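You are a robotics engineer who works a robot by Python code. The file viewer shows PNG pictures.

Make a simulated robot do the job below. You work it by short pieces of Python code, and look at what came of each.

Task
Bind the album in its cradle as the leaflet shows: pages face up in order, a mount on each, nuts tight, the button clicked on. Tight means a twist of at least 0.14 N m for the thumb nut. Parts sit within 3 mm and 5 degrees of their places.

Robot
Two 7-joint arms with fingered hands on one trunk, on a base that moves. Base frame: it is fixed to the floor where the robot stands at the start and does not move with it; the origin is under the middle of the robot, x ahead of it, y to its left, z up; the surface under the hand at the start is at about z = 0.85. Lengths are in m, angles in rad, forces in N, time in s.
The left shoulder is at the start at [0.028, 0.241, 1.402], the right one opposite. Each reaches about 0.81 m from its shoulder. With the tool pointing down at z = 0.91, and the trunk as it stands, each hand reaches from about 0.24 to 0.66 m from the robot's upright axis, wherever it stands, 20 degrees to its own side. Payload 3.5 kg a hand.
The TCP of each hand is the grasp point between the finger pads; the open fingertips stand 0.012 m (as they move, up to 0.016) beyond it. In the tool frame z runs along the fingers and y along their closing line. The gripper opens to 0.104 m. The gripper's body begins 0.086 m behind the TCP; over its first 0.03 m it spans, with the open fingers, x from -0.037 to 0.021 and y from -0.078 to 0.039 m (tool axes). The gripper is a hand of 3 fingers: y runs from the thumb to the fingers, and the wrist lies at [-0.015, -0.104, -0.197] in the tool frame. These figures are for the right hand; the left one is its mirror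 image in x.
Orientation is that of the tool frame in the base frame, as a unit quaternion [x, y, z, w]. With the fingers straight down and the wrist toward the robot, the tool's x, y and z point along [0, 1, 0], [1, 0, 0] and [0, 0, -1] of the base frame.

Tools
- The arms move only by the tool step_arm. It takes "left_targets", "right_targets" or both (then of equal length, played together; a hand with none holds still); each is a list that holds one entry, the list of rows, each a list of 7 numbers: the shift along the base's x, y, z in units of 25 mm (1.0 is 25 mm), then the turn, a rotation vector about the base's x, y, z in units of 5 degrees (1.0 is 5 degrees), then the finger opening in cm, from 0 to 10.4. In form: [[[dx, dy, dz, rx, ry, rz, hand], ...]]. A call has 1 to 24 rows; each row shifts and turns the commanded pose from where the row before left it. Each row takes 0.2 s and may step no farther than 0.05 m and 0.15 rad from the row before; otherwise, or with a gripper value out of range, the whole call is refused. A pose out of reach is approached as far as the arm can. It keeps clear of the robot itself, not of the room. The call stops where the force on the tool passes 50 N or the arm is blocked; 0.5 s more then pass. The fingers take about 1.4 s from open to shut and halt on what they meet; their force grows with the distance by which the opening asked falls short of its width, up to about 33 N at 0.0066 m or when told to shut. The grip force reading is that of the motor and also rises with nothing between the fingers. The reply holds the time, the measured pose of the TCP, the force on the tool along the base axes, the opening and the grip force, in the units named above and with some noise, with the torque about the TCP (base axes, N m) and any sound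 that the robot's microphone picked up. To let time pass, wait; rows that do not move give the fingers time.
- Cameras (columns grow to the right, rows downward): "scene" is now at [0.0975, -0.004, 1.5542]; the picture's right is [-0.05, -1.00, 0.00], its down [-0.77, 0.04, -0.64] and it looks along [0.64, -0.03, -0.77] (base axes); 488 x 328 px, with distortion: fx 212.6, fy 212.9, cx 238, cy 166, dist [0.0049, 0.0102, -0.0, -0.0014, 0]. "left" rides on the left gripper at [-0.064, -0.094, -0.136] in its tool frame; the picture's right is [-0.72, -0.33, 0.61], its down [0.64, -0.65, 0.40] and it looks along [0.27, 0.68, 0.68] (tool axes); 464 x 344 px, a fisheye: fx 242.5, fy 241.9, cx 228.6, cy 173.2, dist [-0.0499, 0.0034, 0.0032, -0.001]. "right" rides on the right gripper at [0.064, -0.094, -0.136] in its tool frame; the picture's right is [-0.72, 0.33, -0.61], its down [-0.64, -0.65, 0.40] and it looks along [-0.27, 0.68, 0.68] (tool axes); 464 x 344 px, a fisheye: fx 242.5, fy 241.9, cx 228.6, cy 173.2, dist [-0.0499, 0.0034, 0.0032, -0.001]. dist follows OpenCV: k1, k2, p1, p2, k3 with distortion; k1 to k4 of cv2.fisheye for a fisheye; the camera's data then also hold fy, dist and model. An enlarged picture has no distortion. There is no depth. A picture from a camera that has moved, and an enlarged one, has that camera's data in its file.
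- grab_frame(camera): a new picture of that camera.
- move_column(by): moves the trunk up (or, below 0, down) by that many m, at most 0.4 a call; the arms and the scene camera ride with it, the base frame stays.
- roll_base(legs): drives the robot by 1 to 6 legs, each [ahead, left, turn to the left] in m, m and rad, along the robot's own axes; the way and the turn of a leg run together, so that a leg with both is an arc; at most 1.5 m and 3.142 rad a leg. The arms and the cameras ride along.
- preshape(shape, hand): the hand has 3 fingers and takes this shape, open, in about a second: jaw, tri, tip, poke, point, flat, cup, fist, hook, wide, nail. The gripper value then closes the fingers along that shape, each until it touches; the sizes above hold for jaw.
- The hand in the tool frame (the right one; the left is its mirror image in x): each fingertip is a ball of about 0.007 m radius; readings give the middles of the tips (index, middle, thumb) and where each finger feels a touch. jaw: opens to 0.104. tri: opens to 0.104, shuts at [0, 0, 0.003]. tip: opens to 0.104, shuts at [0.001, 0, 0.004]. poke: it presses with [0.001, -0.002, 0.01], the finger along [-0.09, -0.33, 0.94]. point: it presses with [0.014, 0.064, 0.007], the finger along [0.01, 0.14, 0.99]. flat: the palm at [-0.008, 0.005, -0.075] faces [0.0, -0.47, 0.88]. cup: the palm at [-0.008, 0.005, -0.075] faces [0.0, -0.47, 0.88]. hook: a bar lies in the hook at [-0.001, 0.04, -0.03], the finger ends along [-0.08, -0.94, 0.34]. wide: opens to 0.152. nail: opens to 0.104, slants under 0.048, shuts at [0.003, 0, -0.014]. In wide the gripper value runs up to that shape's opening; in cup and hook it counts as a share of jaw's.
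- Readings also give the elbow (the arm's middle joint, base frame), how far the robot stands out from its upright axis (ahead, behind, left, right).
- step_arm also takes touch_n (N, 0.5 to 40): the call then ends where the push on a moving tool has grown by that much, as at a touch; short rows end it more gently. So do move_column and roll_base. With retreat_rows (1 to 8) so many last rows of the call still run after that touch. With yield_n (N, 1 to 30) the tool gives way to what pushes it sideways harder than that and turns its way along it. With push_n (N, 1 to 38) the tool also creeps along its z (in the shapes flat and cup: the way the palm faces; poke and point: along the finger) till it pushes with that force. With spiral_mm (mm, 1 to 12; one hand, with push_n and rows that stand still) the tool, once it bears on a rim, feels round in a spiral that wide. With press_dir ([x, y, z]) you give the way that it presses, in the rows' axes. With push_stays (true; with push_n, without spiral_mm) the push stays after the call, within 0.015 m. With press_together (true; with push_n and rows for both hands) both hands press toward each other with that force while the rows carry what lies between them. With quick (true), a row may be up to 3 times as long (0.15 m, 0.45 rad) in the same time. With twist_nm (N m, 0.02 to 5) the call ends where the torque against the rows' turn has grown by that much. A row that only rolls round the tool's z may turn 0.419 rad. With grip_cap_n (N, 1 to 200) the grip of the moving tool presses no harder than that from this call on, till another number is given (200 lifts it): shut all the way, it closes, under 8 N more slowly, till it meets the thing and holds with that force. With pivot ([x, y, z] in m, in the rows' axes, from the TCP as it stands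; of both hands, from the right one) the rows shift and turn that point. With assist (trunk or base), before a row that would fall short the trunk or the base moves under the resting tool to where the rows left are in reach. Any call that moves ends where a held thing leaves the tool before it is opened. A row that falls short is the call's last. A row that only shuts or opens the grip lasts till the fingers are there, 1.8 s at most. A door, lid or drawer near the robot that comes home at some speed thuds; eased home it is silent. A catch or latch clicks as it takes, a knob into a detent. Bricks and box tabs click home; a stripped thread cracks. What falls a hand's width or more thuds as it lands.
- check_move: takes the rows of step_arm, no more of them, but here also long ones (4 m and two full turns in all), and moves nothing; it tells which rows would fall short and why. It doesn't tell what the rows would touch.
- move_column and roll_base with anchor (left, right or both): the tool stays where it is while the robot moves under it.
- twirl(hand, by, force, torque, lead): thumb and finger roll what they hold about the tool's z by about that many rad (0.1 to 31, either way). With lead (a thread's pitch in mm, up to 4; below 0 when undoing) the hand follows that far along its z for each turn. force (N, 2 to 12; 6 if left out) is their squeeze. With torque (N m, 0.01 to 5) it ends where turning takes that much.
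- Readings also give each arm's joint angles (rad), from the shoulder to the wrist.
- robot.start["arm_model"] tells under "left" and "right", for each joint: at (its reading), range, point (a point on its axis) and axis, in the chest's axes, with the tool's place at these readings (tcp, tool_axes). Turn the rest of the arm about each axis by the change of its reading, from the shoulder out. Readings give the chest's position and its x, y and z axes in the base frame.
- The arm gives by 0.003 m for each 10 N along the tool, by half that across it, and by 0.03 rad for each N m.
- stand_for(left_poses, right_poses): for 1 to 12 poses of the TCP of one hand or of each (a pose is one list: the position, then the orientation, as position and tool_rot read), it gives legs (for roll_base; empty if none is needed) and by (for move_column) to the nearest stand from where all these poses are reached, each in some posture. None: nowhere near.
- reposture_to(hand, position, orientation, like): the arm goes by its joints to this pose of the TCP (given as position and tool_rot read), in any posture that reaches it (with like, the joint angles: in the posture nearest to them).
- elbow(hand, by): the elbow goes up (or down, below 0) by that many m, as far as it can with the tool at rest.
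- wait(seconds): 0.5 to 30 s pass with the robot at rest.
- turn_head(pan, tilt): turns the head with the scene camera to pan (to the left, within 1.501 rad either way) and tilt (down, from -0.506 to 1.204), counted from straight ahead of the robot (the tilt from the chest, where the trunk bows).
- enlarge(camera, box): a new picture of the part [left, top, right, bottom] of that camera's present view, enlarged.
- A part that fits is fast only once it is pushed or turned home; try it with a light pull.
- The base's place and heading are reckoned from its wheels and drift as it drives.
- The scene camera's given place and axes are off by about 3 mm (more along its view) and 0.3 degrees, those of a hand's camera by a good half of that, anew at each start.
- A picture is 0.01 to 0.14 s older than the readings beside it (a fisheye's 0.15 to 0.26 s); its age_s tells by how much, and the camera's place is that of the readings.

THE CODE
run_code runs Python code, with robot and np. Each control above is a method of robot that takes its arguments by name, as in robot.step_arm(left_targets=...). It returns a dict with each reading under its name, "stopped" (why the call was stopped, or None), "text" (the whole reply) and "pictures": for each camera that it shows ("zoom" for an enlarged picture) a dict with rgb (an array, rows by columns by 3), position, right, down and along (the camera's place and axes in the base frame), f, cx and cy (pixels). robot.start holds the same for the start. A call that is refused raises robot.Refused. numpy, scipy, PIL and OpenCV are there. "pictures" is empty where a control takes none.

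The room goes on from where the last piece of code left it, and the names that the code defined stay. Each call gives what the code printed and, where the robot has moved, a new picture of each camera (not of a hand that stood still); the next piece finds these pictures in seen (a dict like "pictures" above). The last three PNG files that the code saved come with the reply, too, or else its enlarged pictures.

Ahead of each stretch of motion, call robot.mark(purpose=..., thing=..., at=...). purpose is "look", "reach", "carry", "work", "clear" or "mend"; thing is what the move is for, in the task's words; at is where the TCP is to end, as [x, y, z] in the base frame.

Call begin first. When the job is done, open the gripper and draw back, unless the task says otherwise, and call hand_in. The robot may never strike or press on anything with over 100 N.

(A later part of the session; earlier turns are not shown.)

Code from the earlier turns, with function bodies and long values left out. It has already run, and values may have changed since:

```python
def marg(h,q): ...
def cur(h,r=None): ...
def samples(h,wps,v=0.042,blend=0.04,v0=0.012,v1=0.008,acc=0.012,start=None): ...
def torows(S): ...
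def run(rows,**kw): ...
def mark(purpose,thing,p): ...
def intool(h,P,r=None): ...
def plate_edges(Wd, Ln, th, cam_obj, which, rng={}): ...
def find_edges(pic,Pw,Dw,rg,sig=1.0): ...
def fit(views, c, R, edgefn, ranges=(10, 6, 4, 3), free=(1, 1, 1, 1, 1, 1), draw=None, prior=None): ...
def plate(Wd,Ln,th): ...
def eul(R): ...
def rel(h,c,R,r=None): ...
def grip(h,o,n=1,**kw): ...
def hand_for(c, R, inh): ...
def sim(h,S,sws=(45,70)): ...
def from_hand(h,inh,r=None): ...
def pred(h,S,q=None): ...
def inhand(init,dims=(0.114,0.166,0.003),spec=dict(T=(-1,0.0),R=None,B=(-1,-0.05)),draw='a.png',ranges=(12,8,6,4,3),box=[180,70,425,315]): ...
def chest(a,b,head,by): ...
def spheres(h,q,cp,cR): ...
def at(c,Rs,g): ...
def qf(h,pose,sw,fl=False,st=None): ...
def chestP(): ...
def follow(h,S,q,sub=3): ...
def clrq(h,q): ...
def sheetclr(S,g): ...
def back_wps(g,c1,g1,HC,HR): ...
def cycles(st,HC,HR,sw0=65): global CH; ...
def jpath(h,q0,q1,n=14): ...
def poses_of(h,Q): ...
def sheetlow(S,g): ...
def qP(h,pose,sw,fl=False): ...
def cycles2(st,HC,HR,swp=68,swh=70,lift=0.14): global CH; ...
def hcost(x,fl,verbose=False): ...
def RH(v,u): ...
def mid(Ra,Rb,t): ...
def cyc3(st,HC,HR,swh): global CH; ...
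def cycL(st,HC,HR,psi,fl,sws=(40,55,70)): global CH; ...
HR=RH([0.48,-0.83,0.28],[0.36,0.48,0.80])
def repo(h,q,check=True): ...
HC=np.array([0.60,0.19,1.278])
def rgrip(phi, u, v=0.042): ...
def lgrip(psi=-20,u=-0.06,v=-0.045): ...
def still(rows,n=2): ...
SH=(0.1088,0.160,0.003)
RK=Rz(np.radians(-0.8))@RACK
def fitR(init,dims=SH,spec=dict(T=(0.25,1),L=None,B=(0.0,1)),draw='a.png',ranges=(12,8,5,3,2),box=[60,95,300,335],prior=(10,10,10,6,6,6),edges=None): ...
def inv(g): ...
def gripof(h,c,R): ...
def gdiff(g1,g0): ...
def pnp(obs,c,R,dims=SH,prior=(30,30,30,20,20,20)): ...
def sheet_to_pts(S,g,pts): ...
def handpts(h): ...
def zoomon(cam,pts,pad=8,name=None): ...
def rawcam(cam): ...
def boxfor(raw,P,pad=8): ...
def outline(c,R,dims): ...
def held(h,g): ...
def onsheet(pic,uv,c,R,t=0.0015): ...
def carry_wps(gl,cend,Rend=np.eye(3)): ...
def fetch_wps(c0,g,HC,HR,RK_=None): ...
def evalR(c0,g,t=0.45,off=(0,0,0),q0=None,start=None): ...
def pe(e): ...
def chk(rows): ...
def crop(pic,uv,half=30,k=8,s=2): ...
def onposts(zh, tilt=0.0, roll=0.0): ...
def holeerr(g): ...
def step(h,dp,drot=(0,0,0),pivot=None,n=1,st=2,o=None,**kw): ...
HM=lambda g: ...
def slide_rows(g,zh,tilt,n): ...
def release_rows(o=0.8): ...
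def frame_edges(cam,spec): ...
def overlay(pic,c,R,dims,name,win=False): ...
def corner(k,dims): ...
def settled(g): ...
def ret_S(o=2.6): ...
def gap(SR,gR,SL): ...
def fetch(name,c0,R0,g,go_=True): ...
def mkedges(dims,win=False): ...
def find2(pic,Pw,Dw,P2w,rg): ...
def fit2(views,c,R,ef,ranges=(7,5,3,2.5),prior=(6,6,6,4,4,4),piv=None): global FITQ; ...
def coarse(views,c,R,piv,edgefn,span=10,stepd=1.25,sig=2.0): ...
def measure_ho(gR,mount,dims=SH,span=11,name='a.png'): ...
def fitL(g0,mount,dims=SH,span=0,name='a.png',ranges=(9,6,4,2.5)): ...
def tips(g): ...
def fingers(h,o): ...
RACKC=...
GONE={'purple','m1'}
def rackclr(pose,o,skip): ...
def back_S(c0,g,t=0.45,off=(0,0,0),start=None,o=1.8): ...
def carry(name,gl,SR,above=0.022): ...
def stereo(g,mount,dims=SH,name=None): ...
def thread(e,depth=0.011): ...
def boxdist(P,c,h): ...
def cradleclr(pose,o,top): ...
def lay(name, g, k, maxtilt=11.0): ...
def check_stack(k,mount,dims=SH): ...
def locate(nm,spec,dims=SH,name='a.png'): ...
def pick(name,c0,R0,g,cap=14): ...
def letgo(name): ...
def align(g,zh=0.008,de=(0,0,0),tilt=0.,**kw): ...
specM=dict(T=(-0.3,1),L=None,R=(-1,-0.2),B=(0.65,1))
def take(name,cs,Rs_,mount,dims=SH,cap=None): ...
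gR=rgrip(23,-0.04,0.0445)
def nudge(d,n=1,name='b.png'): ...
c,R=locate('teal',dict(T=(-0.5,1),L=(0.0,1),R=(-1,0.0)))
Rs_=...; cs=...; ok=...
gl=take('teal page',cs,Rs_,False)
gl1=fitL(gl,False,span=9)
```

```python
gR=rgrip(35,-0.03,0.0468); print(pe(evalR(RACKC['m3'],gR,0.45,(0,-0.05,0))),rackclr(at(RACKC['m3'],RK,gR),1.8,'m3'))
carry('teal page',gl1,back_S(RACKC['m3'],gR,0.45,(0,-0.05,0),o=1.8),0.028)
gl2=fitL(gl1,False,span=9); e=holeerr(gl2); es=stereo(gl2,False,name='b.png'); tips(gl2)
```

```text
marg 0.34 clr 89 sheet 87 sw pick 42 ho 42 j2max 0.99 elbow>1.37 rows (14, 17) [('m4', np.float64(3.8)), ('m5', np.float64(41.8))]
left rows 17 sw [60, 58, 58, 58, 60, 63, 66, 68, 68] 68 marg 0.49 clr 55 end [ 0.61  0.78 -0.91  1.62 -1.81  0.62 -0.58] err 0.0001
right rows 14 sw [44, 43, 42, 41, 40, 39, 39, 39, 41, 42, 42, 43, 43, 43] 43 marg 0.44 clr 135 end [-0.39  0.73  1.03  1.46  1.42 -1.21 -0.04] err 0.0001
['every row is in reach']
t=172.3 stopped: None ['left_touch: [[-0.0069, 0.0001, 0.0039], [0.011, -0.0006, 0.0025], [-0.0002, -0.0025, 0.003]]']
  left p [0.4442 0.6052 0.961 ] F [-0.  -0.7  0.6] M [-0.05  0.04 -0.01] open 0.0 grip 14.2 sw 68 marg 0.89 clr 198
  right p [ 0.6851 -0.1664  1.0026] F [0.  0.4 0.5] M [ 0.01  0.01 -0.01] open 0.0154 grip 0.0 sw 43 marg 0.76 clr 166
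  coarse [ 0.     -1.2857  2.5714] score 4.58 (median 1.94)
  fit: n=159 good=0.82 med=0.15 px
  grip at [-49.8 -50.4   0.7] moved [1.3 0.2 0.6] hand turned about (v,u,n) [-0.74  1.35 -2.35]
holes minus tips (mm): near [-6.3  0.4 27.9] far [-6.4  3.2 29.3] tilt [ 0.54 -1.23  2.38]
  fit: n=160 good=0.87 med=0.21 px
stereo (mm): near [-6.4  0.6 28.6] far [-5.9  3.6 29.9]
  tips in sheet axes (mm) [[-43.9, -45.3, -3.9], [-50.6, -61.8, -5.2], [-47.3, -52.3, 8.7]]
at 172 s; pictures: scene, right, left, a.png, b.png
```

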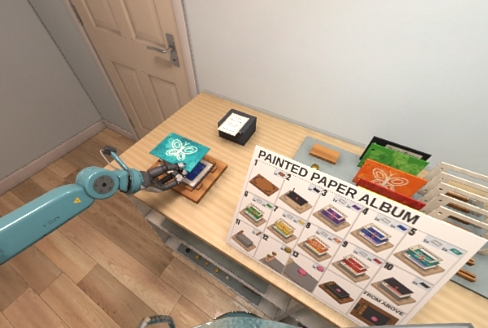

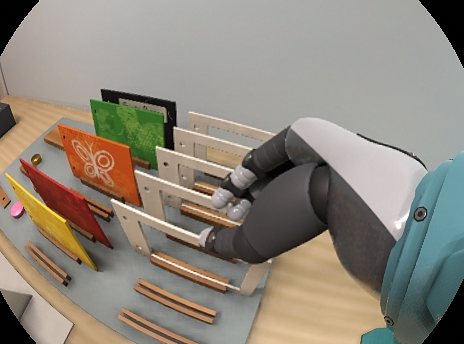

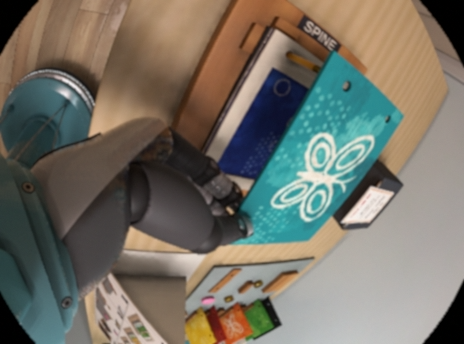

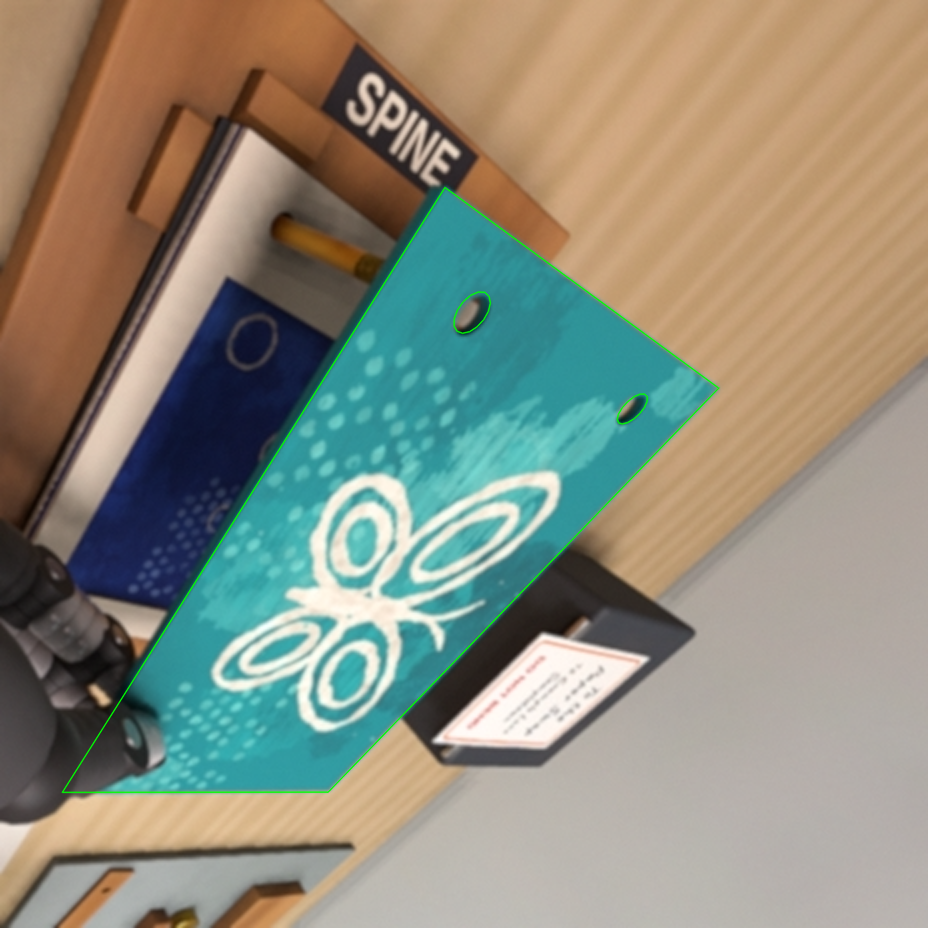

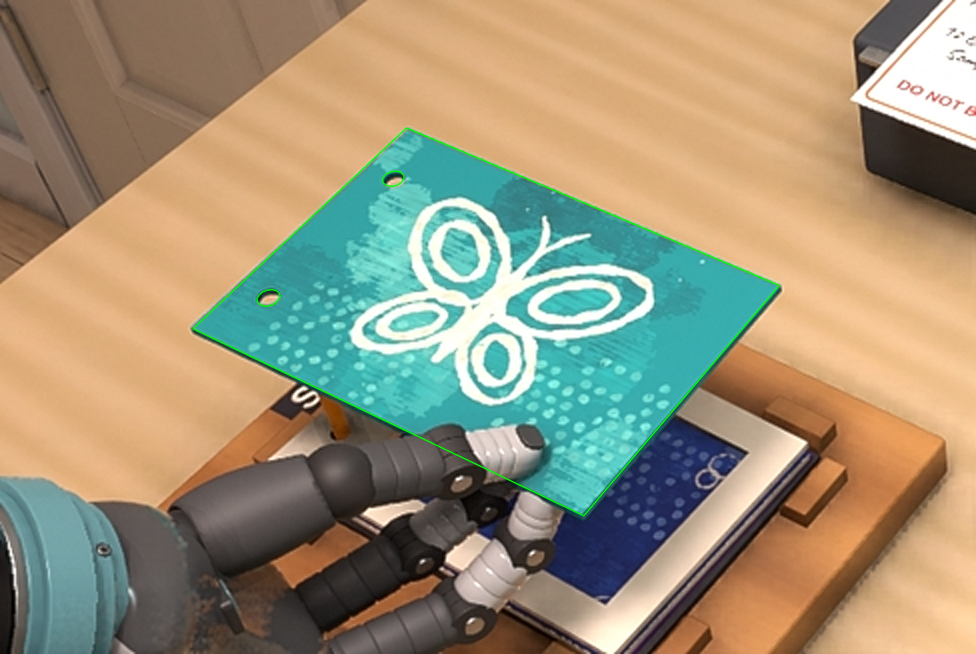

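```python
align(gl2,0.007,(0.6,0,0)); gl3=fitL(gl2,False,span=4,name=None); e=holeerr(gl3); es=stereo(gl3,False,name='b.png')
```

```text
t=173.7 stopped: None ['left_touch: [[-0.0069, -0.0005, 0.0036], [0.011, -0.0005, 0.0033], [-0.0001, -0.0022, 0.0027]]']
  left p [0.4449 0.6037 0.9417] F [ 0.3  0.1 -0.6] M [-0.06  0.01  0.01] open 0.0 grip 13.7 sw 68 marg 0.97 clr 199
  coarse [ 0.5714 -0.5714 -0.    ] score 4.34 (median 2.48)
  fit: n=158 good=0.81 med=0.15 px
  grip at [-50.2 -51.1  -0.1] moved [-0.4 -0.7 -0.9] hand turned about (v,u,n) [-0.01  0.33  0.04]
holes minus tips (mm): near [-0.3 -0.9  9. ] far [-0.3 -0.9  9.7] tilt [ 0.39 -0.62 -0.01]
  fit: n=160 good=0.87 med=0.20 px
stereo (mm): near [-0.9 -0.8 10.2] far [-0.5 -0.5 10.5]
at 174 s; pictures: scene, left, b.png
```

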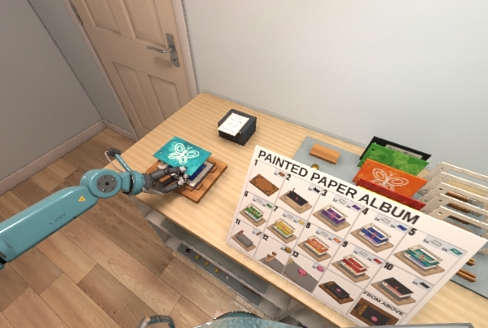

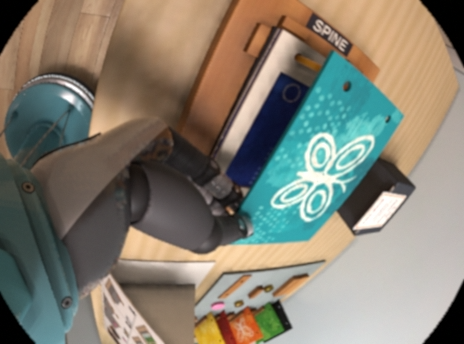

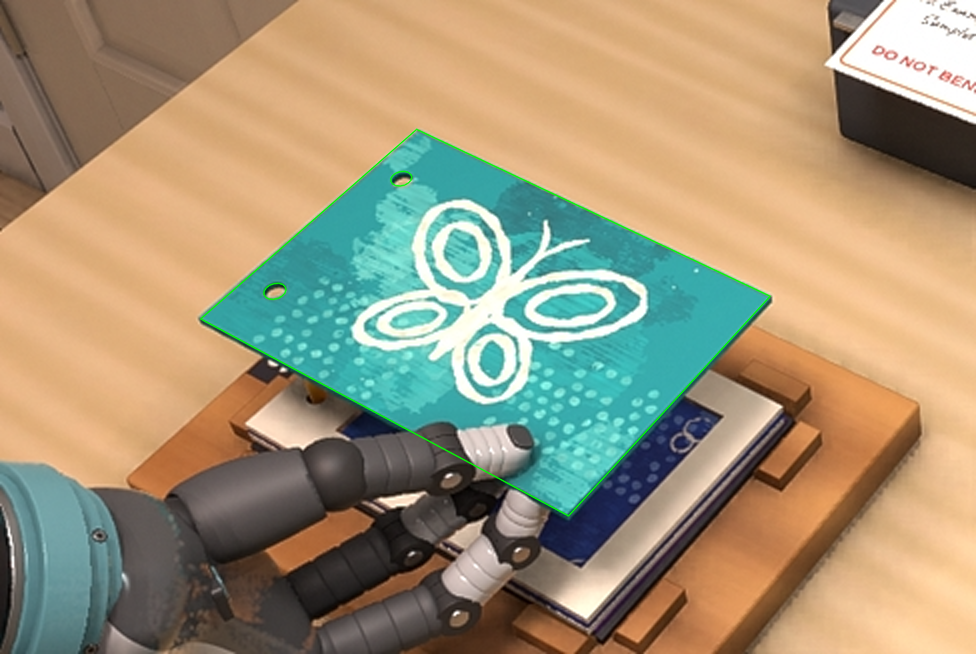

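```python
BIAS=np.array([-0.8,0.4,0])
r=thread((e+es)/2-BIAS,0.009); gl4=fitL(gl3,False,span=4,name=None); _=holeerr(gl4)
```

```text
t=175.5 stopped: None ['left_touch: [[-0.007, -0.0006, 0.0034], [0.0124, 0.0, 0.0033], [-0.0005, -0.0023, 0.0023]]']
  left p [0.4435 0.6059 0.9228] F [-0.1 -0.1 -1.2] M [-0.01  0.03  0.02] open 0.0 grip 14.1 sw 68 marg 1.04 clr 200
  coarse [ 0.5714 -0.5714 -0.5714] score 4.55 (median 2.60)
  fit: n=158 good=0.81 med=0.15 px
  grip at [-51.1 -50.6  -1.4] moved [-0.9  0.5 -1.3] hand turned about (v,u,n) [-0.2  -0.12  0.18]
holes minus tips (mm): near [-0.5  0.7 -8.4] far [-0.5  0.6 -7.7] tilt [ 0.47 -0.62 -0.18]
at 176 s; pictures: scene, left, b.png
```

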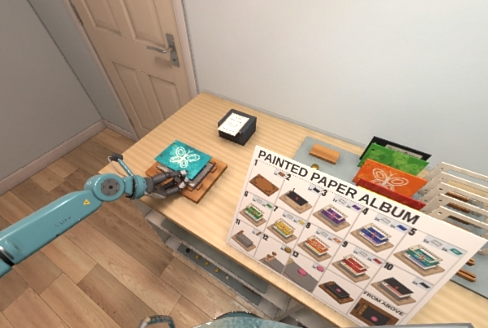

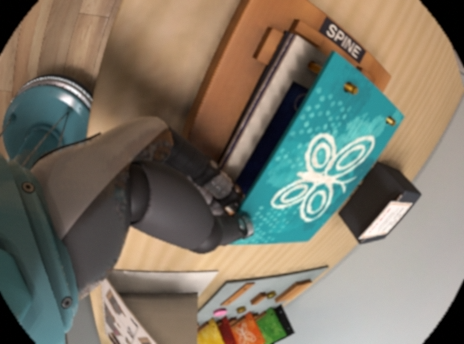

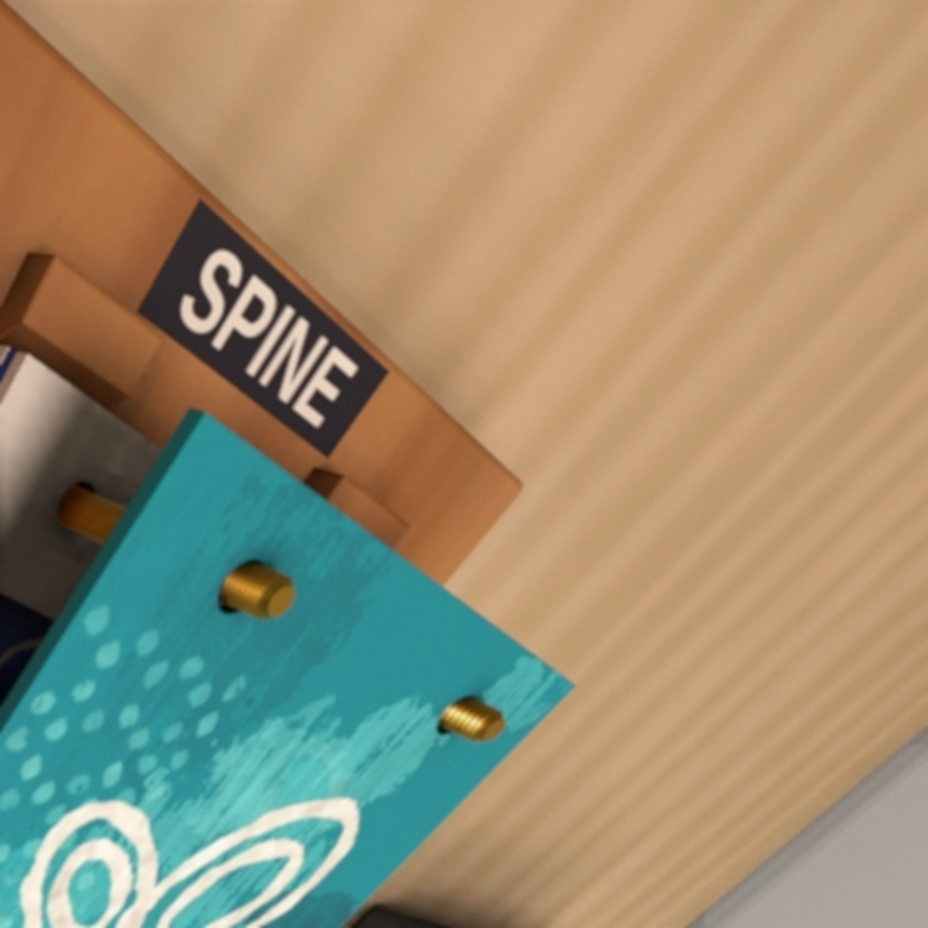

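```python
lay('teal page',gl4,4); check_stack(4,False); c,R=locate('m3',specM)
```

```text
lay: holes at 0.8986 (stack 0.8880) tilt 11.0 tcp z 0.9198
t=176.9 stopped: None ['left_touch: [[-0.006, 0.0004, 0.0031], [0.013, -0.0002, 0.0028], [-0.0006, -0.0031, 0.0032]]']
  left p [0.4447 0.6079 0.9205] F [1.4 0.6 0.1] M [-0.01 -0.01  0.  ] open 0.0 grip 14.4 sw 64 marg 1.07 clr 202
t=179.1 stopped: None []
  left p [0.4068 0.6108 0.9205] F [ 0.2 -0.2  1.1] M [ 0.04 -0.02  0.01] open 0.0066 grip 0.1 sw 68 marg 1.07 clr 204
  fit: n=146 good=0.88 med=0.10 px
  on the stack: off [-2.   0.1  0.7] [ 0.34 -1.17 -0.65]
  fit: n=150 good=0.93 med=0.10 px
m3 [ 0.6834 -0.1343  0.9137] moved [-1.2 -1.1  0.2] [-0.23  0.42  0.04]
at 179 s; pictures: scene, left, c.png, a.png
```

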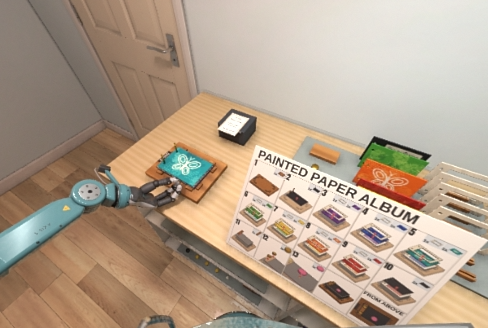

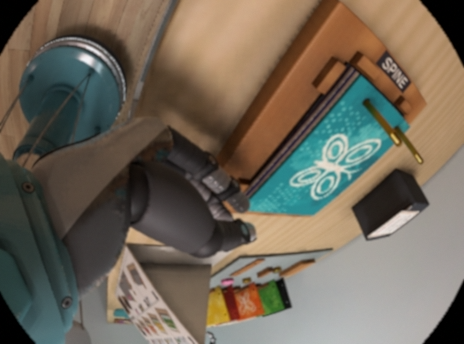

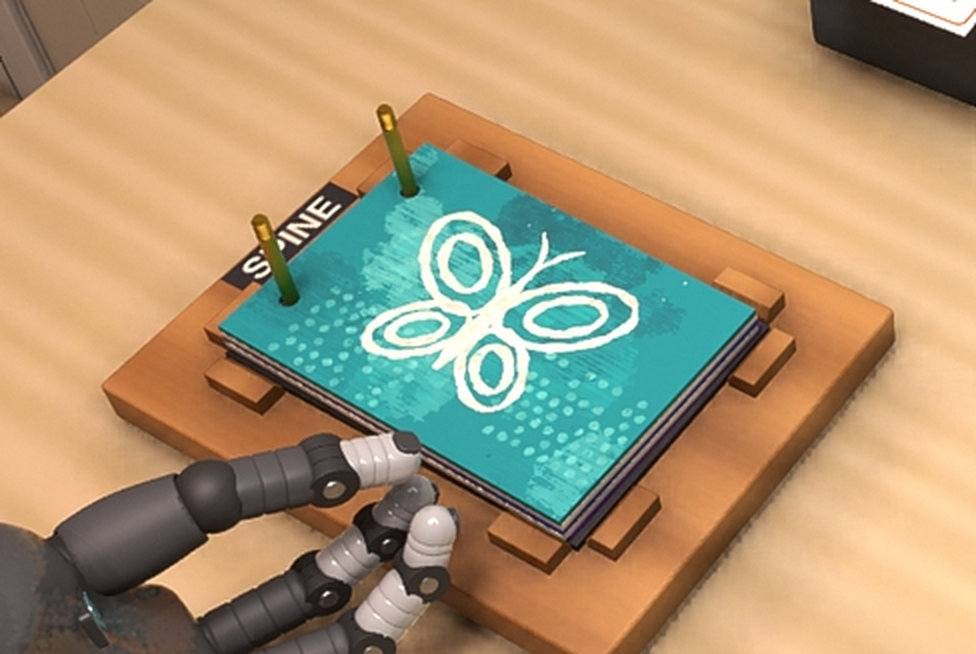

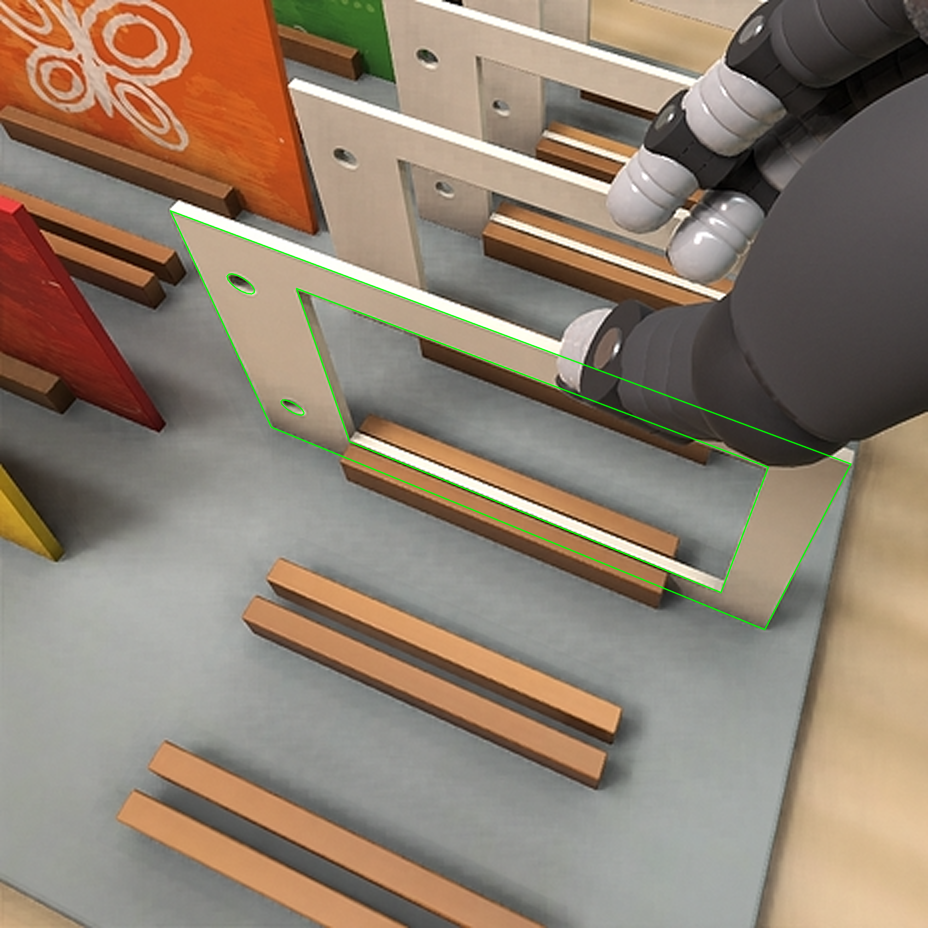

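```python
ok=pick('mount',c,RK,gR); print(ok)
if ok:
    GONE.add('m3'); ok=fetch('mount',c,RK,gR); print(ok)
    if ok: cs,Rs_=measure_ho(gR,True)
```

```text
right rows 4 sw [43, 43, 43, 43] 43 marg 0.76 clr 163 end [-0.36  0.69  0.97  1.38  1.43 -1.16 -0.14] err 0.0001
t=180.3 stopped: None []
  right p [ 0.684  -0.1668  0.963 ] F [-0.2 -0.2  0.2] M [ 0.   -0.01  0.04] open 0.0154 grip 0.0 sw 43 marg 0.79 clr 162
  off target mm [ 1.1 -0.2 -0.8]
t=181.5 stopped: None ['right_touch: [[0.0052, -0.0018, 0.0041], [-0.0117, -0.0018, 0.0035], [-0.0002, -0.0045, 0.004]]']
  right p [ 0.684  -0.1666  0.9635] F [-0.3  1.   0.8] M [ 0.02  0.04 -0.06] open 0.0 grip 13.8 sw 43 marg 0.79 clr 163
True
right rows 17 sw [43, 43, 42, 40, 38, 38, 40, 42, 42] 42 marg 0.28 clr 94 end [-0.26  0.78  0.77  2.23  1.71 -0.96  1.68] err 0.0000
left rows 18 sw [69, 71, 69, 65, 62, 60, 59, 60, 62] 62 marg 0.47 clr 54 end [ 1.15  0.19 -1.21  1.81 -2.28  0.7  -0.83] err 0.0000
  sheet-leaflet 0.087 sheet-left 0.043
['every row is in reach']
t=185.7 stopped: None ['right_touch: [[0.004, -0.0018, 0.0044], [-0.0116, -0.0003, 0.0026], [-0.0008, -0.0048, 0.0033]]']
  left p [0.5397 0.2496 1.2179] F [-0.1 -0.1  0.7] M [ 0.02 -0.    0.02] open 0.0236 grip 0.0 sw 62 marg 0.58 clr 61
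  right p [0.6121 0.1339 1.2657] F [ 0.7 -0.8  0.3] M [ 0.02 -0.    0.  ] open 0.0 grip 14.2 sw 43 marg 0.28 clr 96
True
  coarse [ 1.5  -4.75 -1.  ] score 4.10 (median 1.65)
  fit: n=238 good=0.77 med=0.15 px
  at hand-over [-2.2  1.6 -2.9] [ 0.26 -5.46  0.2 ]
  grip at [ 51.1 -34.1  -2.1] moved [ 1.  -1.8 -2.1] hand turned about (v,u,n) [-3.99  2.97 -1.12]
at 186 s; pictures: scene, right, left, a.png
```

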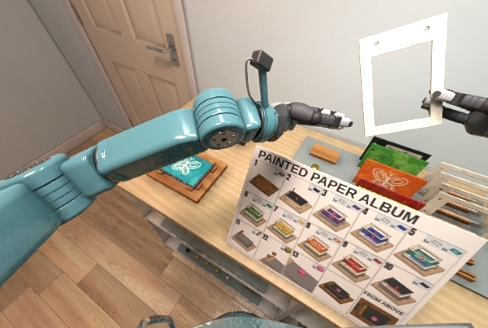

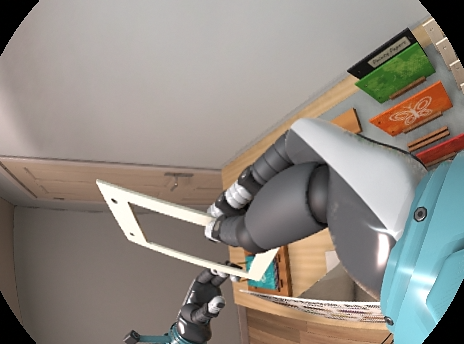

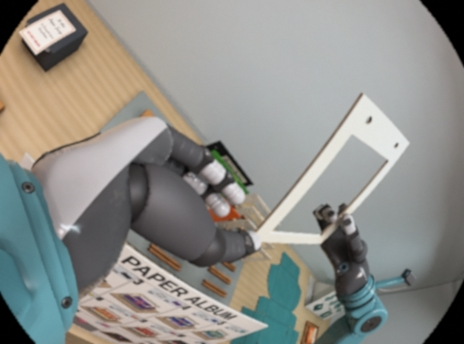

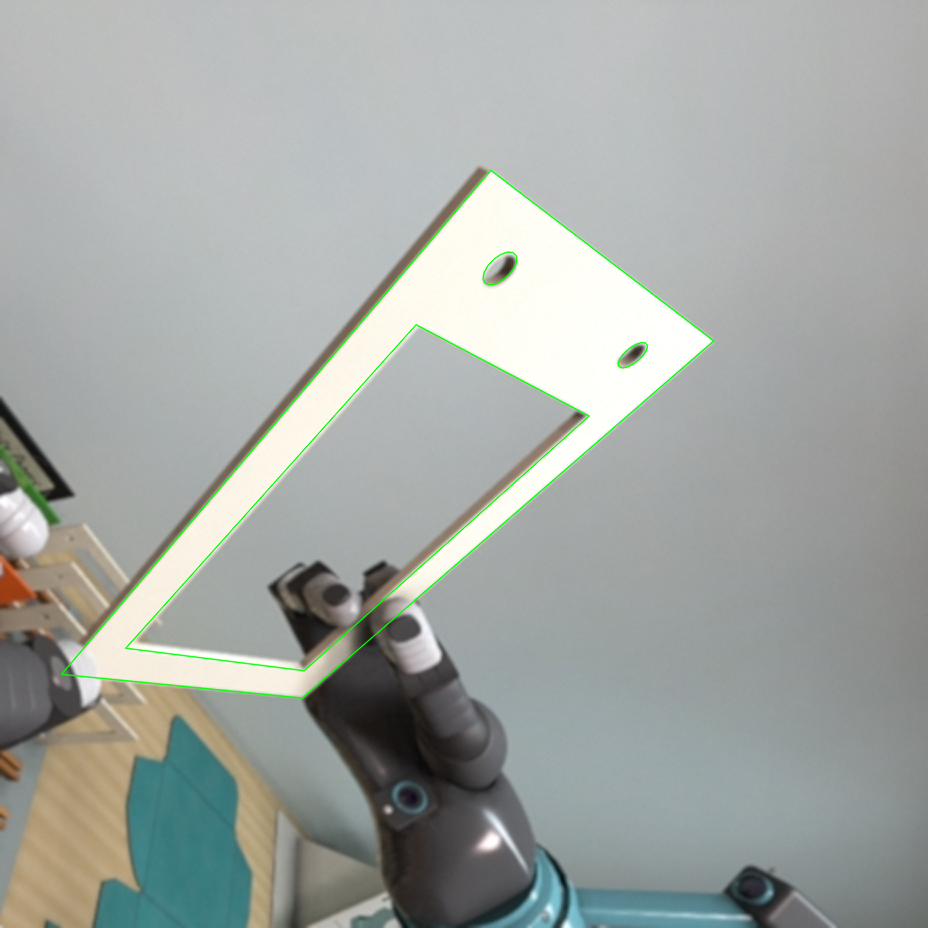

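```python
def take(name,cs,Rs_,mount,dims=SH,cap=None,u=0.021,dv=None):
    cap=cap or (10 if mount else 14)
    gl=lgrip(-20,-dims[1]/2+u,-dims[0]/2+(dv or (0.0082 if mount else 0.0115))); pL,RL=at(cs,Rs_,gl)
    SL=samples('left',[(pL-RL[:,2]*0.024,RL,2.2),(pL,RL,2.0)],v=0.018,v0=0.008,v1=0.005,acc=0.006,blend=0.01); Q=pred('left',SL)
    assert min(marg('left',q) for q in Q)>0.1 and min(clrq('left',q) for q in Q)>0.02
    mark('carry',name,pL); r=run({'left':torows(SL)}); assert not r['stopped']
    print('  off target mm (v,u,n)',np.round((cur('left')[0]-pL)@Rs_*1000,1))
    r=grip('left',0.0,grip_cap_n=cap); t=r.get('left_touch'); assert t is not None and not r['stopped'] and all(isinstance(x,list) for x in t)
    return gl
gl=take('mount',cs,Rs_,True); letgo('mount'); gl1=fitL(gl,True,span=9); tips(gl1)
for phi,u in [(26,-0.025),(30,-0.025),(28,-0.01)]:
    g=rgrip(phi,u,0.0445)
    for off in [(0,-0.04,0),(0.03,-0.08,0)]:
        print(phi,u,off,pe(evalR(RACKC['green'],g,0.45,off)),rackclr(at(RACKC['green'],RK,g),1.5,'green'))
```

```text
left rows 6 sw [62, 63, 64, 63, 62, 62] 62 marg 0.47 clr 59 end [ 1.16  0.06 -1.26  1.63 -2.21  0.55 -0.95] err 0.0000
t=187.3 stopped: None ['right_touch: [[0.0064, -0.0021, 0.0038], [-0.0116, 0.0013, 0.0027], [-0.0005, -0.0043, 0.0041]]']
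  left p [0.5604 0.2078 1.2141] F [ 0.2 -0.4 -0.3] M [ 0.   -0.03  0.  ] open 0.0198 grip 0.1 sw 62 marg 0.47 clr 62
  off target mm (v,u,n) [ 0.1 -0.7  0.6]
t=188.7 stopped: None ['left_touch: [[-0.0057, 0.0018, 0.004], [0.01, 0.0016, 0.0045], [-0.0003, -0.0009, 0.0024]]', 'right_touch: [[0.0046, -0.0007, 0.0037], [-0.0113, 0.0007, 0.0024], [0.0, -0.0041, 0.0038]]']
  left p [0.5603 0.2077 1.2143] F [-0.  -0.2  0.1] M [0.   0.   0.02] open 0.0001 grip 10.0 sw 62 marg 0.47 clr 63
t=190.8 stopped: None ['left_touch: [[-0.0061, 0.0026, 0.0033], [0.0118, 0.0022, 0.0044], [-0.0003, -0.0009, 0.0021]]']
  right p [0.6159 0.106  1.2632] F [-0.3 -0.7  0.4] M [ 0.04 -0.01  0.02] open 0.0187 grip 0.2 sw 40 marg 0.33 clr 107
  coarse [-1.2857  1.2857  1.2857] score 3.79 (median 1.74)
  fit: n=238 good=0.55 med=0.40 px
  grip at [-48.6 -60.4   2.2] moved [ 1.3 -2.7  2.2] hand turned about (v,u,n) [2.75 0.48 1.55]
  tips in sheet axes (mm) [[-42.8, -56.8, -4.5], [-48.4, -72.7, -4.7], [-45.6, -61.2, 8.0]]
26 -0.025 (0, -0.04, 0) marg 0.37 clr 73 sheet 90 sw pick 69 ho 42 j2max 1.48 elbow>1.19 rows (15, 17) [('cover', np.float64(2.8)), ('orange', np.float64(40.4))]
26 -0.025 (0.03, -0.08, 0) marg 0.38 clr 73 sheet 90 sw pick 69 ho 41 j2max 1.48 elbow>1.19 rows (15, 17) [('cover', np.float64(2.8)), ('orange', np.float64(40.4))]
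30 -0.025 (0, -0.04, 0) marg 0.37 clr 71 sheet 90 sw pick 66 ho 41 j2max 1.38 elbow>1.16 rows (15, 17) [('cover', np.float64(1.5)), ('orange', np.float64(39.9))]
30 -0.025 (0.03, -0.08, 0) marg 0.38 clr 71 sheet 90 sw pick 66 ho 41 j2max 1.38 elbow>1.16 rows (15, 17) [('cover', np.float64(1.5)), ('orange', np.float64(39.9))]
28 -0.01 (0, -0.04, 0) marg 0.37 clr 66 sheet 90 sw pick 68 ho 42 j2max 1.44 elbow>1.19 rows (15, 17) [('cover', np.float64(2.1)), ('orange', np.float64(40.2))]
28 -0.01 (0.03, -0.08, 0) marg 0.37 clr 65 sheet 90 sw pick 67 ho 42 j2max 1.43 elbow>1.19 rows (15, 17) [('cover', np.float64(2.1)), ('orange', np.float64(40.2))]
at 191 s; pictures: scene, right, left, a.png
```

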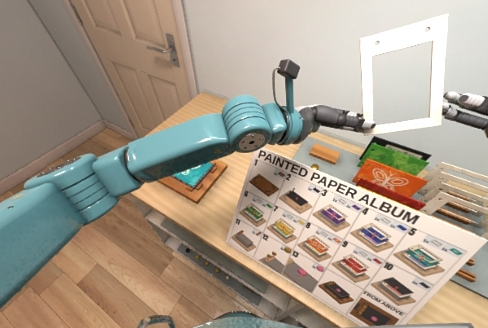

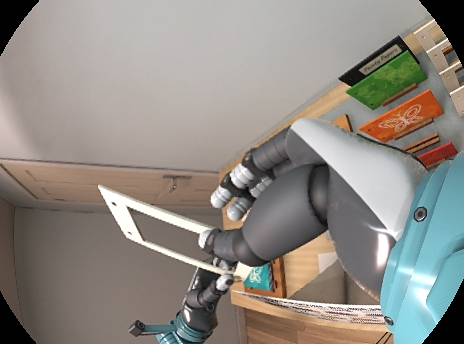

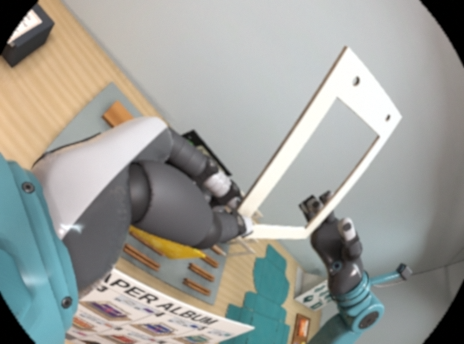

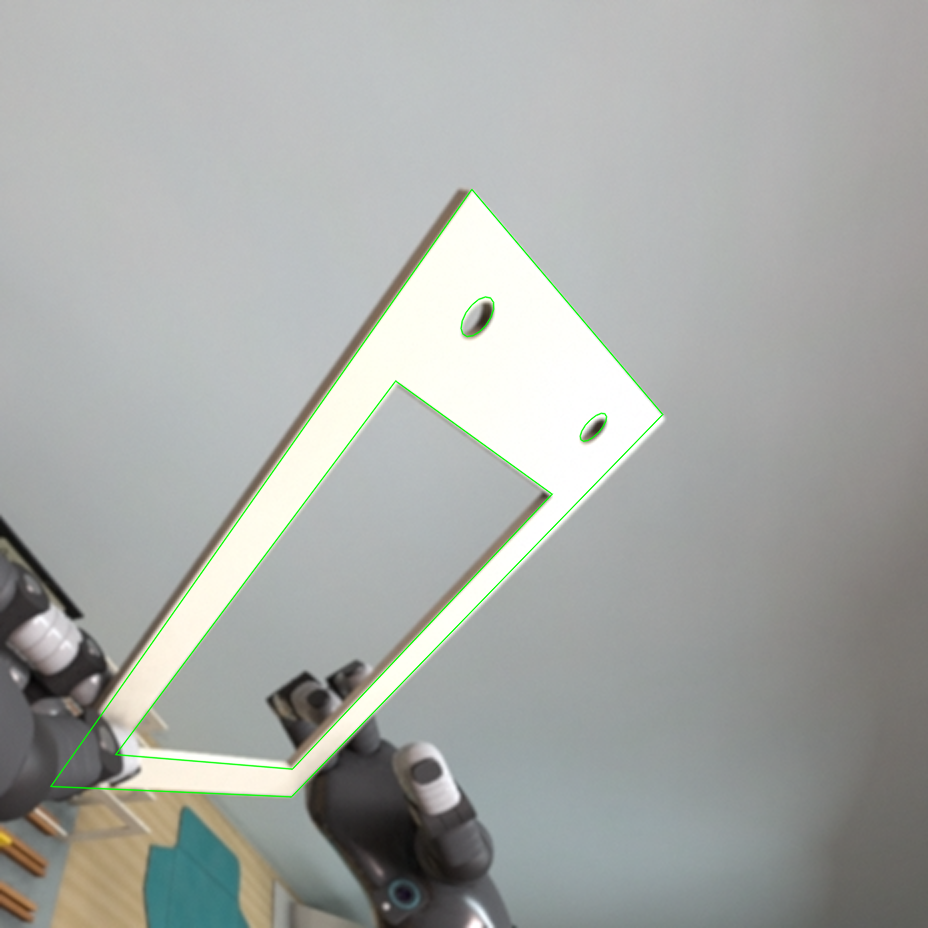

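```python
for _ in range(2): gl1=fitL(gl1,True,span=3,name=None,ranges=(7,5,3,2))
tips(gl1)
gR=rgrip(29,-0.025,0.0445)
carry('mount',gl1,back_S(RACKC['green'],gR,0.45,(0,-0.04,0),o=1.5),0.018)
gl2=fitL(gl1,True,span=8); e=holeerr(gl2); es=stereo(gl2,True,name='b.png')
```

```text
coarse [-0. -0. -0.] score 4.86 (median 2.86)
  fit: n=238 good=0.73 med=0.18 px
  grip at [-48.2 -60.6   3.3] moved [ 0.4 -0.2  1.1] hand turned about (v,u,n) [-0.26  0.76  0.4 ]
  coarse [-0. -0. -0.] score 4.81 (median 2.77)
  fit: n=238 good=0.71 med=0.14 px
  grip at [-48.4 -60.6   3.5] moved [-0.2 -0.1  0.2] hand turned about (v,u,n) [-0.02  0.09  0.02]
  tips in sheet axes (mm) [[-42.6, -57.1, -3.3], [-48.1, -73.0, -3.3], [-45.3, -61.4, 9.3]]
left rows 18 sw [61, 57, 55, 54, 55, 57, 60, 63, 63] 63 marg 0.49 clr 51 end [ 0.53  0.74 -0.85  1.66 -2.01  0.63 -0.43] err 0.0001
right rows 15 sw [41, 42, 43, 44, 46, 49, 52, 56, 62, 69, 70, 67, 67, 67, 67] 67 marg 0.37 clr 88 end [ 0.37  1.11 -0.22  1.26  1.27 -0.76  0.54] err 0.0000
['every row is in reach']
t=195.1 stopped: None ['left_touch: [[-0.0076, 0.0015, 0.0035], [0.0108, 0.0024, 0.004], [0.0, -0.0013, 0.003]]']
  left p [0.4469 0.5952 0.9557] F [-0.6  0.1 -0.7] M [-0.01 -0.01  0.  ] open 0.0001 grip 10.2 sw 64 marg 0.84 clr 185
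  right p [0.8317 0.0252 1.0051] F [ 0.3 -0.7  0.3] M [-0.01 -0.03  0.01] open 0.014 grip 0.0 sw 68 marg 1.24 clr 91
  coarse [ 2.2857 -1.1429  1.1429] score 4.46 (median 2.27)
  fit: n=237 good=0.76 med=0.19 px
  grip at [-49.6 -61.3   2.2] moved [-1.2 -0.6 -1.3] hand turned about (v,u,n) [-1.49  0.66 -1.67]
holes minus tips (mm): near [-2.8  1.2 23.1] far [-2.8  3.2 23.8] tilt [ 1.44 -0.64  1.74]
  fit: n=212 good=0.76 med=0.19 px
stereo (mm): near [-1.1  1.9 22.5] far [-0.8  3.9 23.3]
at 195 s; pictures: scene, right, left, a.png, b.png
```

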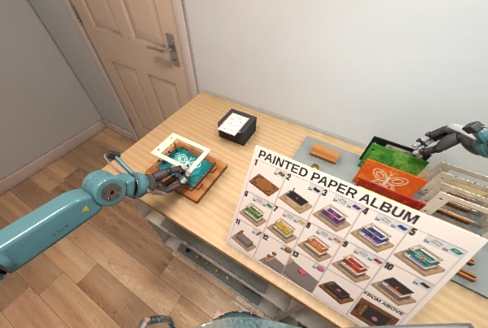

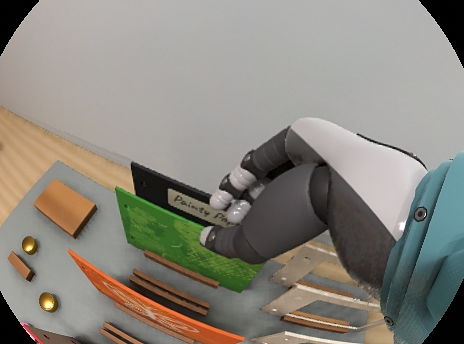

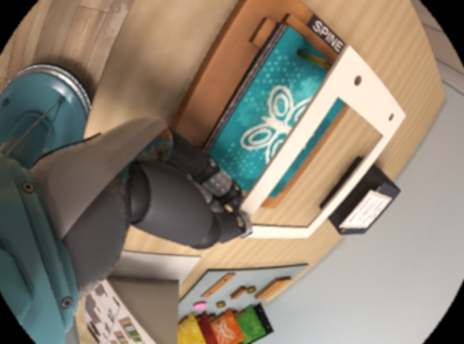

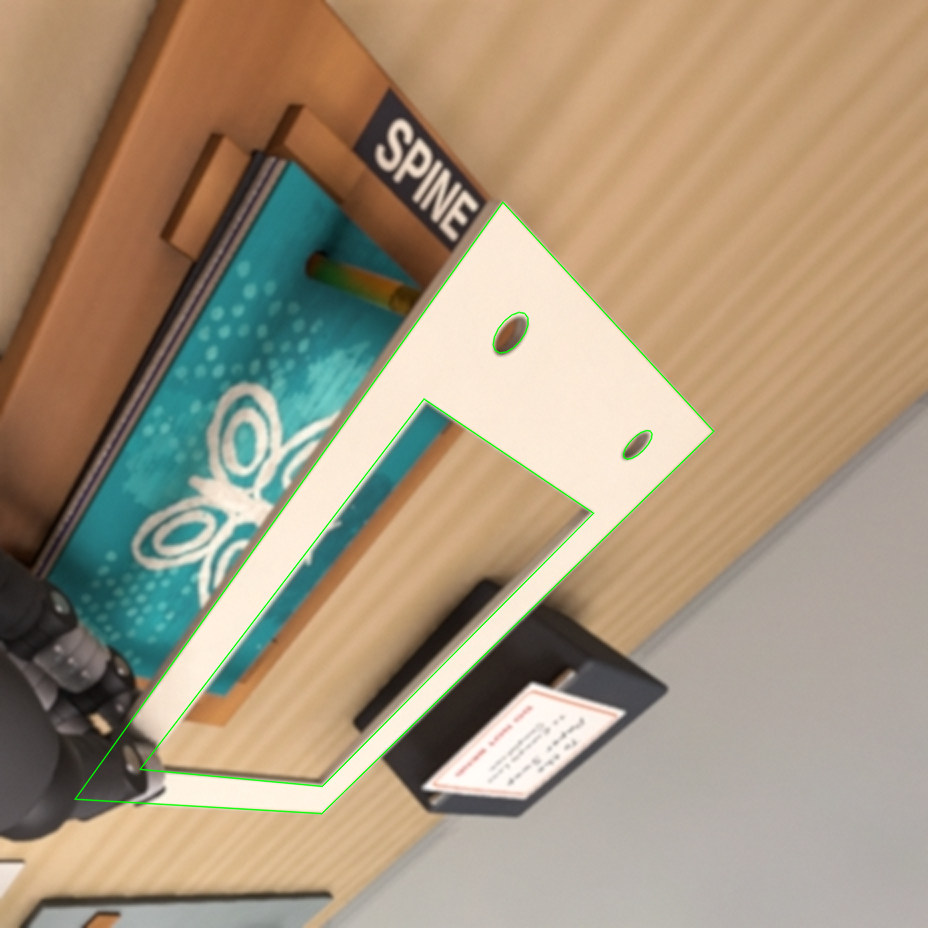

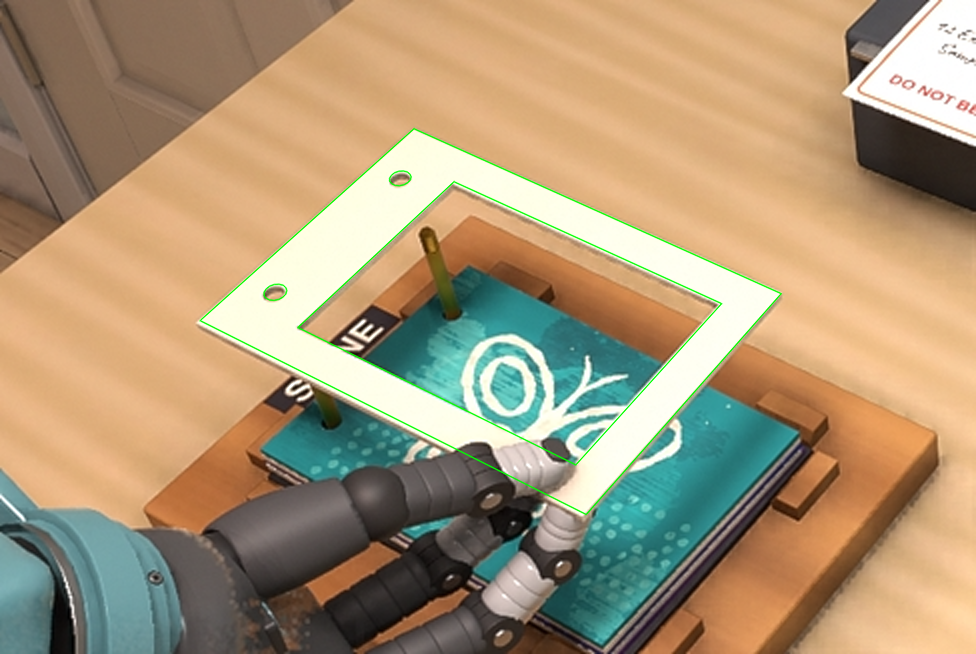

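```python
def meas(g,mount,dims=SH,span=4,name='b.png'):
    g=fitL(g,mount,dims,span=span,name=None); g=fitL(g,mount,dims,name=None,ranges=(6,4,2.5)); e=holeerr(g); es=stereo(g,mount,dims,name=name); return g,(e+es)/2,e,es
def seat(g,mount,e0,es0,tilt=0.,dims=SH,depth=0.009):
    de=((es0-e0)/2).mean(0)-BIAS; de[2]=0
    align(g,0.006,de,tilt); g,em,e,es=meas(g,mount,dims); em=em-BIAS
    if np.abs(em[:,:2]).max()>2.5 or np.abs(e-es)[:,:2].max()>3 or em[:,2].min()<2: print('look first'); return g,False
    thread(em,depth); g=fitL(g,mount,dims,span=4,name=None); e=holeerr(g); return g,bool(e[:,2].max()<-4)
gl4,ok=seat(gl2,True,e,es); print(ok)
```

```text
t=196.2 stopped: None ['left_touch: [[-0.0069, 0.002, 0.0033], [0.0106, 0.0024, 0.0038], [-0.0003, -0.001, 0.003]]']
  left p [0.4428 0.5955 0.9434] F [-0.2 -0.5 -0.3] M [-0.01 -0.01 -0.01] open 0.0001 grip 10.6 sw 66 marg 0.90 clr 186
  coarse [-1.1429 -0.5714 -1.7143] score 4.42 (median 2.53)
  fit: n=231 good=0.75 med=0.20 px
  grip at [-50.5 -59.1   2.1] moved [-1.   2.2 -0.2] hand turned about (v,u,n) [ 0.01 -0.11  0.2 ]
  fit: n=234 good=0.73 med=0.21 px
  grip at [-50.9 -59.1   2.2] moved [-0.3  0.   0.2] hand turned about (v,u,n) [-0.02 -0.11 -0.06]
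holes minus tips (mm): near [-1.4 -1.3  7.4] far [-1.4 -1.3  7.7] tilt [-0.01 -0.27 -0.15]
  fit: n=212 good=0.66 med=0.28 px
stereo (mm): near [-1.  -1.1  7.4] far [-0.5 -1.1  7.4]
t=197.8 stopped: None ['left_touch: [[-0.0067, 0.0026, 0.0038], [0.011, 0.0018, 0.0043], [0.0005, -0.0011, 0.003]]']
  left p [0.445  0.5961 0.9253] F [-0.7 -0.3  0. ] M [-0.03 -0.01  0.01] open 0.0001 grip 9.8 sw 65 marg 0.96 clr 188
  coarse [-0.     -0.      0.5714] score 4.83 (median 2.70)
  fit: n=231 good=0.76 med=0.21 px
  grip at [-49.4 -59.7   2. ] moved [ 1.4 -0.6 -0.2] hand turned about (v,u,n) [-0.03 -0.31 -0.05]
holes minus tips (mm): near [ -0.7  -0.1 -10.6] far [ -0.7  -0.1 -10.9] tilt [ 0.02  0.27 -0.1 ]
True
at 198 s; pictures: scene, left, b.png
```

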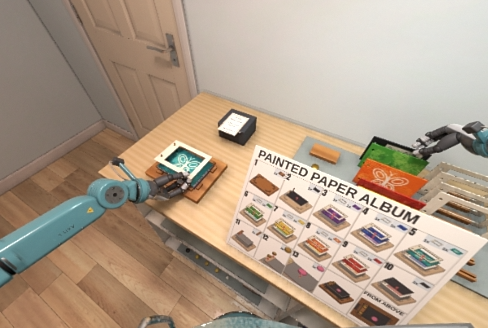

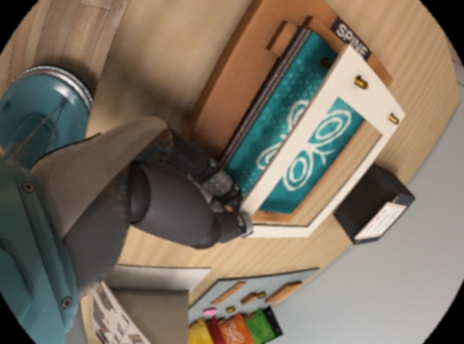

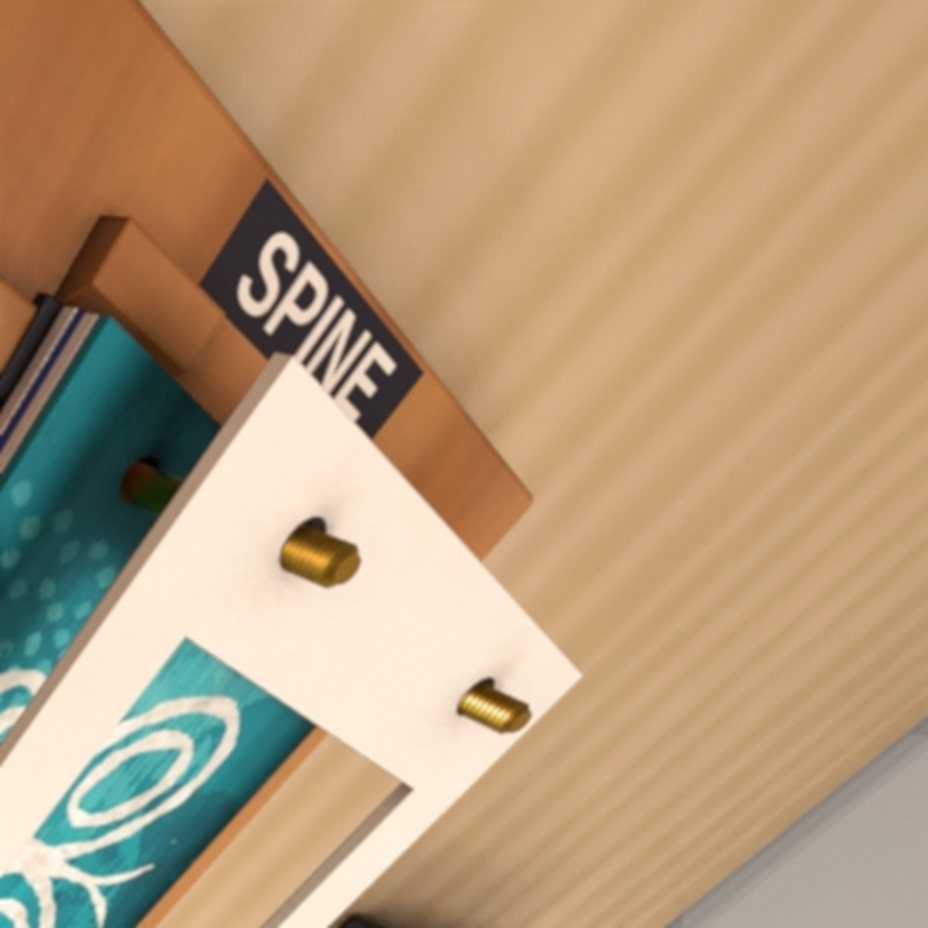

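```python
BIAS=np.array([-0.8,0.2,0]); lay('mount',gl4,5); check_stack(5,True); c,R=locate('green',dict(T=(-0.2,1),L=None,R=(-1,-0.1),B=(0.68,1)))
```

```text
lay: holes at 0.8976 (stack 0.8910) tilt 11.0 tcp z 0.9239
t=199.2 stopped: None ['left_touch: [[-0.0063, 0.0018, 0.0045], [0.0111, 0.0024, 0.0038], [-0.0003, -0.0008, 0.0025]]']
  left p [0.4453 0.5997 0.9245] F [ 0.  -0.3 -0.1] M [ 0.02 -0.   -0.01] open 0.0001 grip 9.7 sw 63 marg 1.08 clr 190
t=201.4 stopped: None []
  left p [0.4074 0.6036 0.9241] F [-0.8  0.  -0.3] M [-0.02 -0.01 -0.02] open 0.0058 grip 0.1 sw 67 marg 0.98 clr 195
  fit: n=212 good=0.69 med=0.22 px
  on the stack: off [-1.1 -0.5  1. ] [-0.5  -1.63 -0.07]
  fit: n=130 good=0.54 med=0.16 px
green [0.8368 0.0522 0.9171] moved [ 4.6 -0.9  1.6] [0.12 1.66 0.12]
at 201 s; pictures: scene, left, c.png, a.png
```

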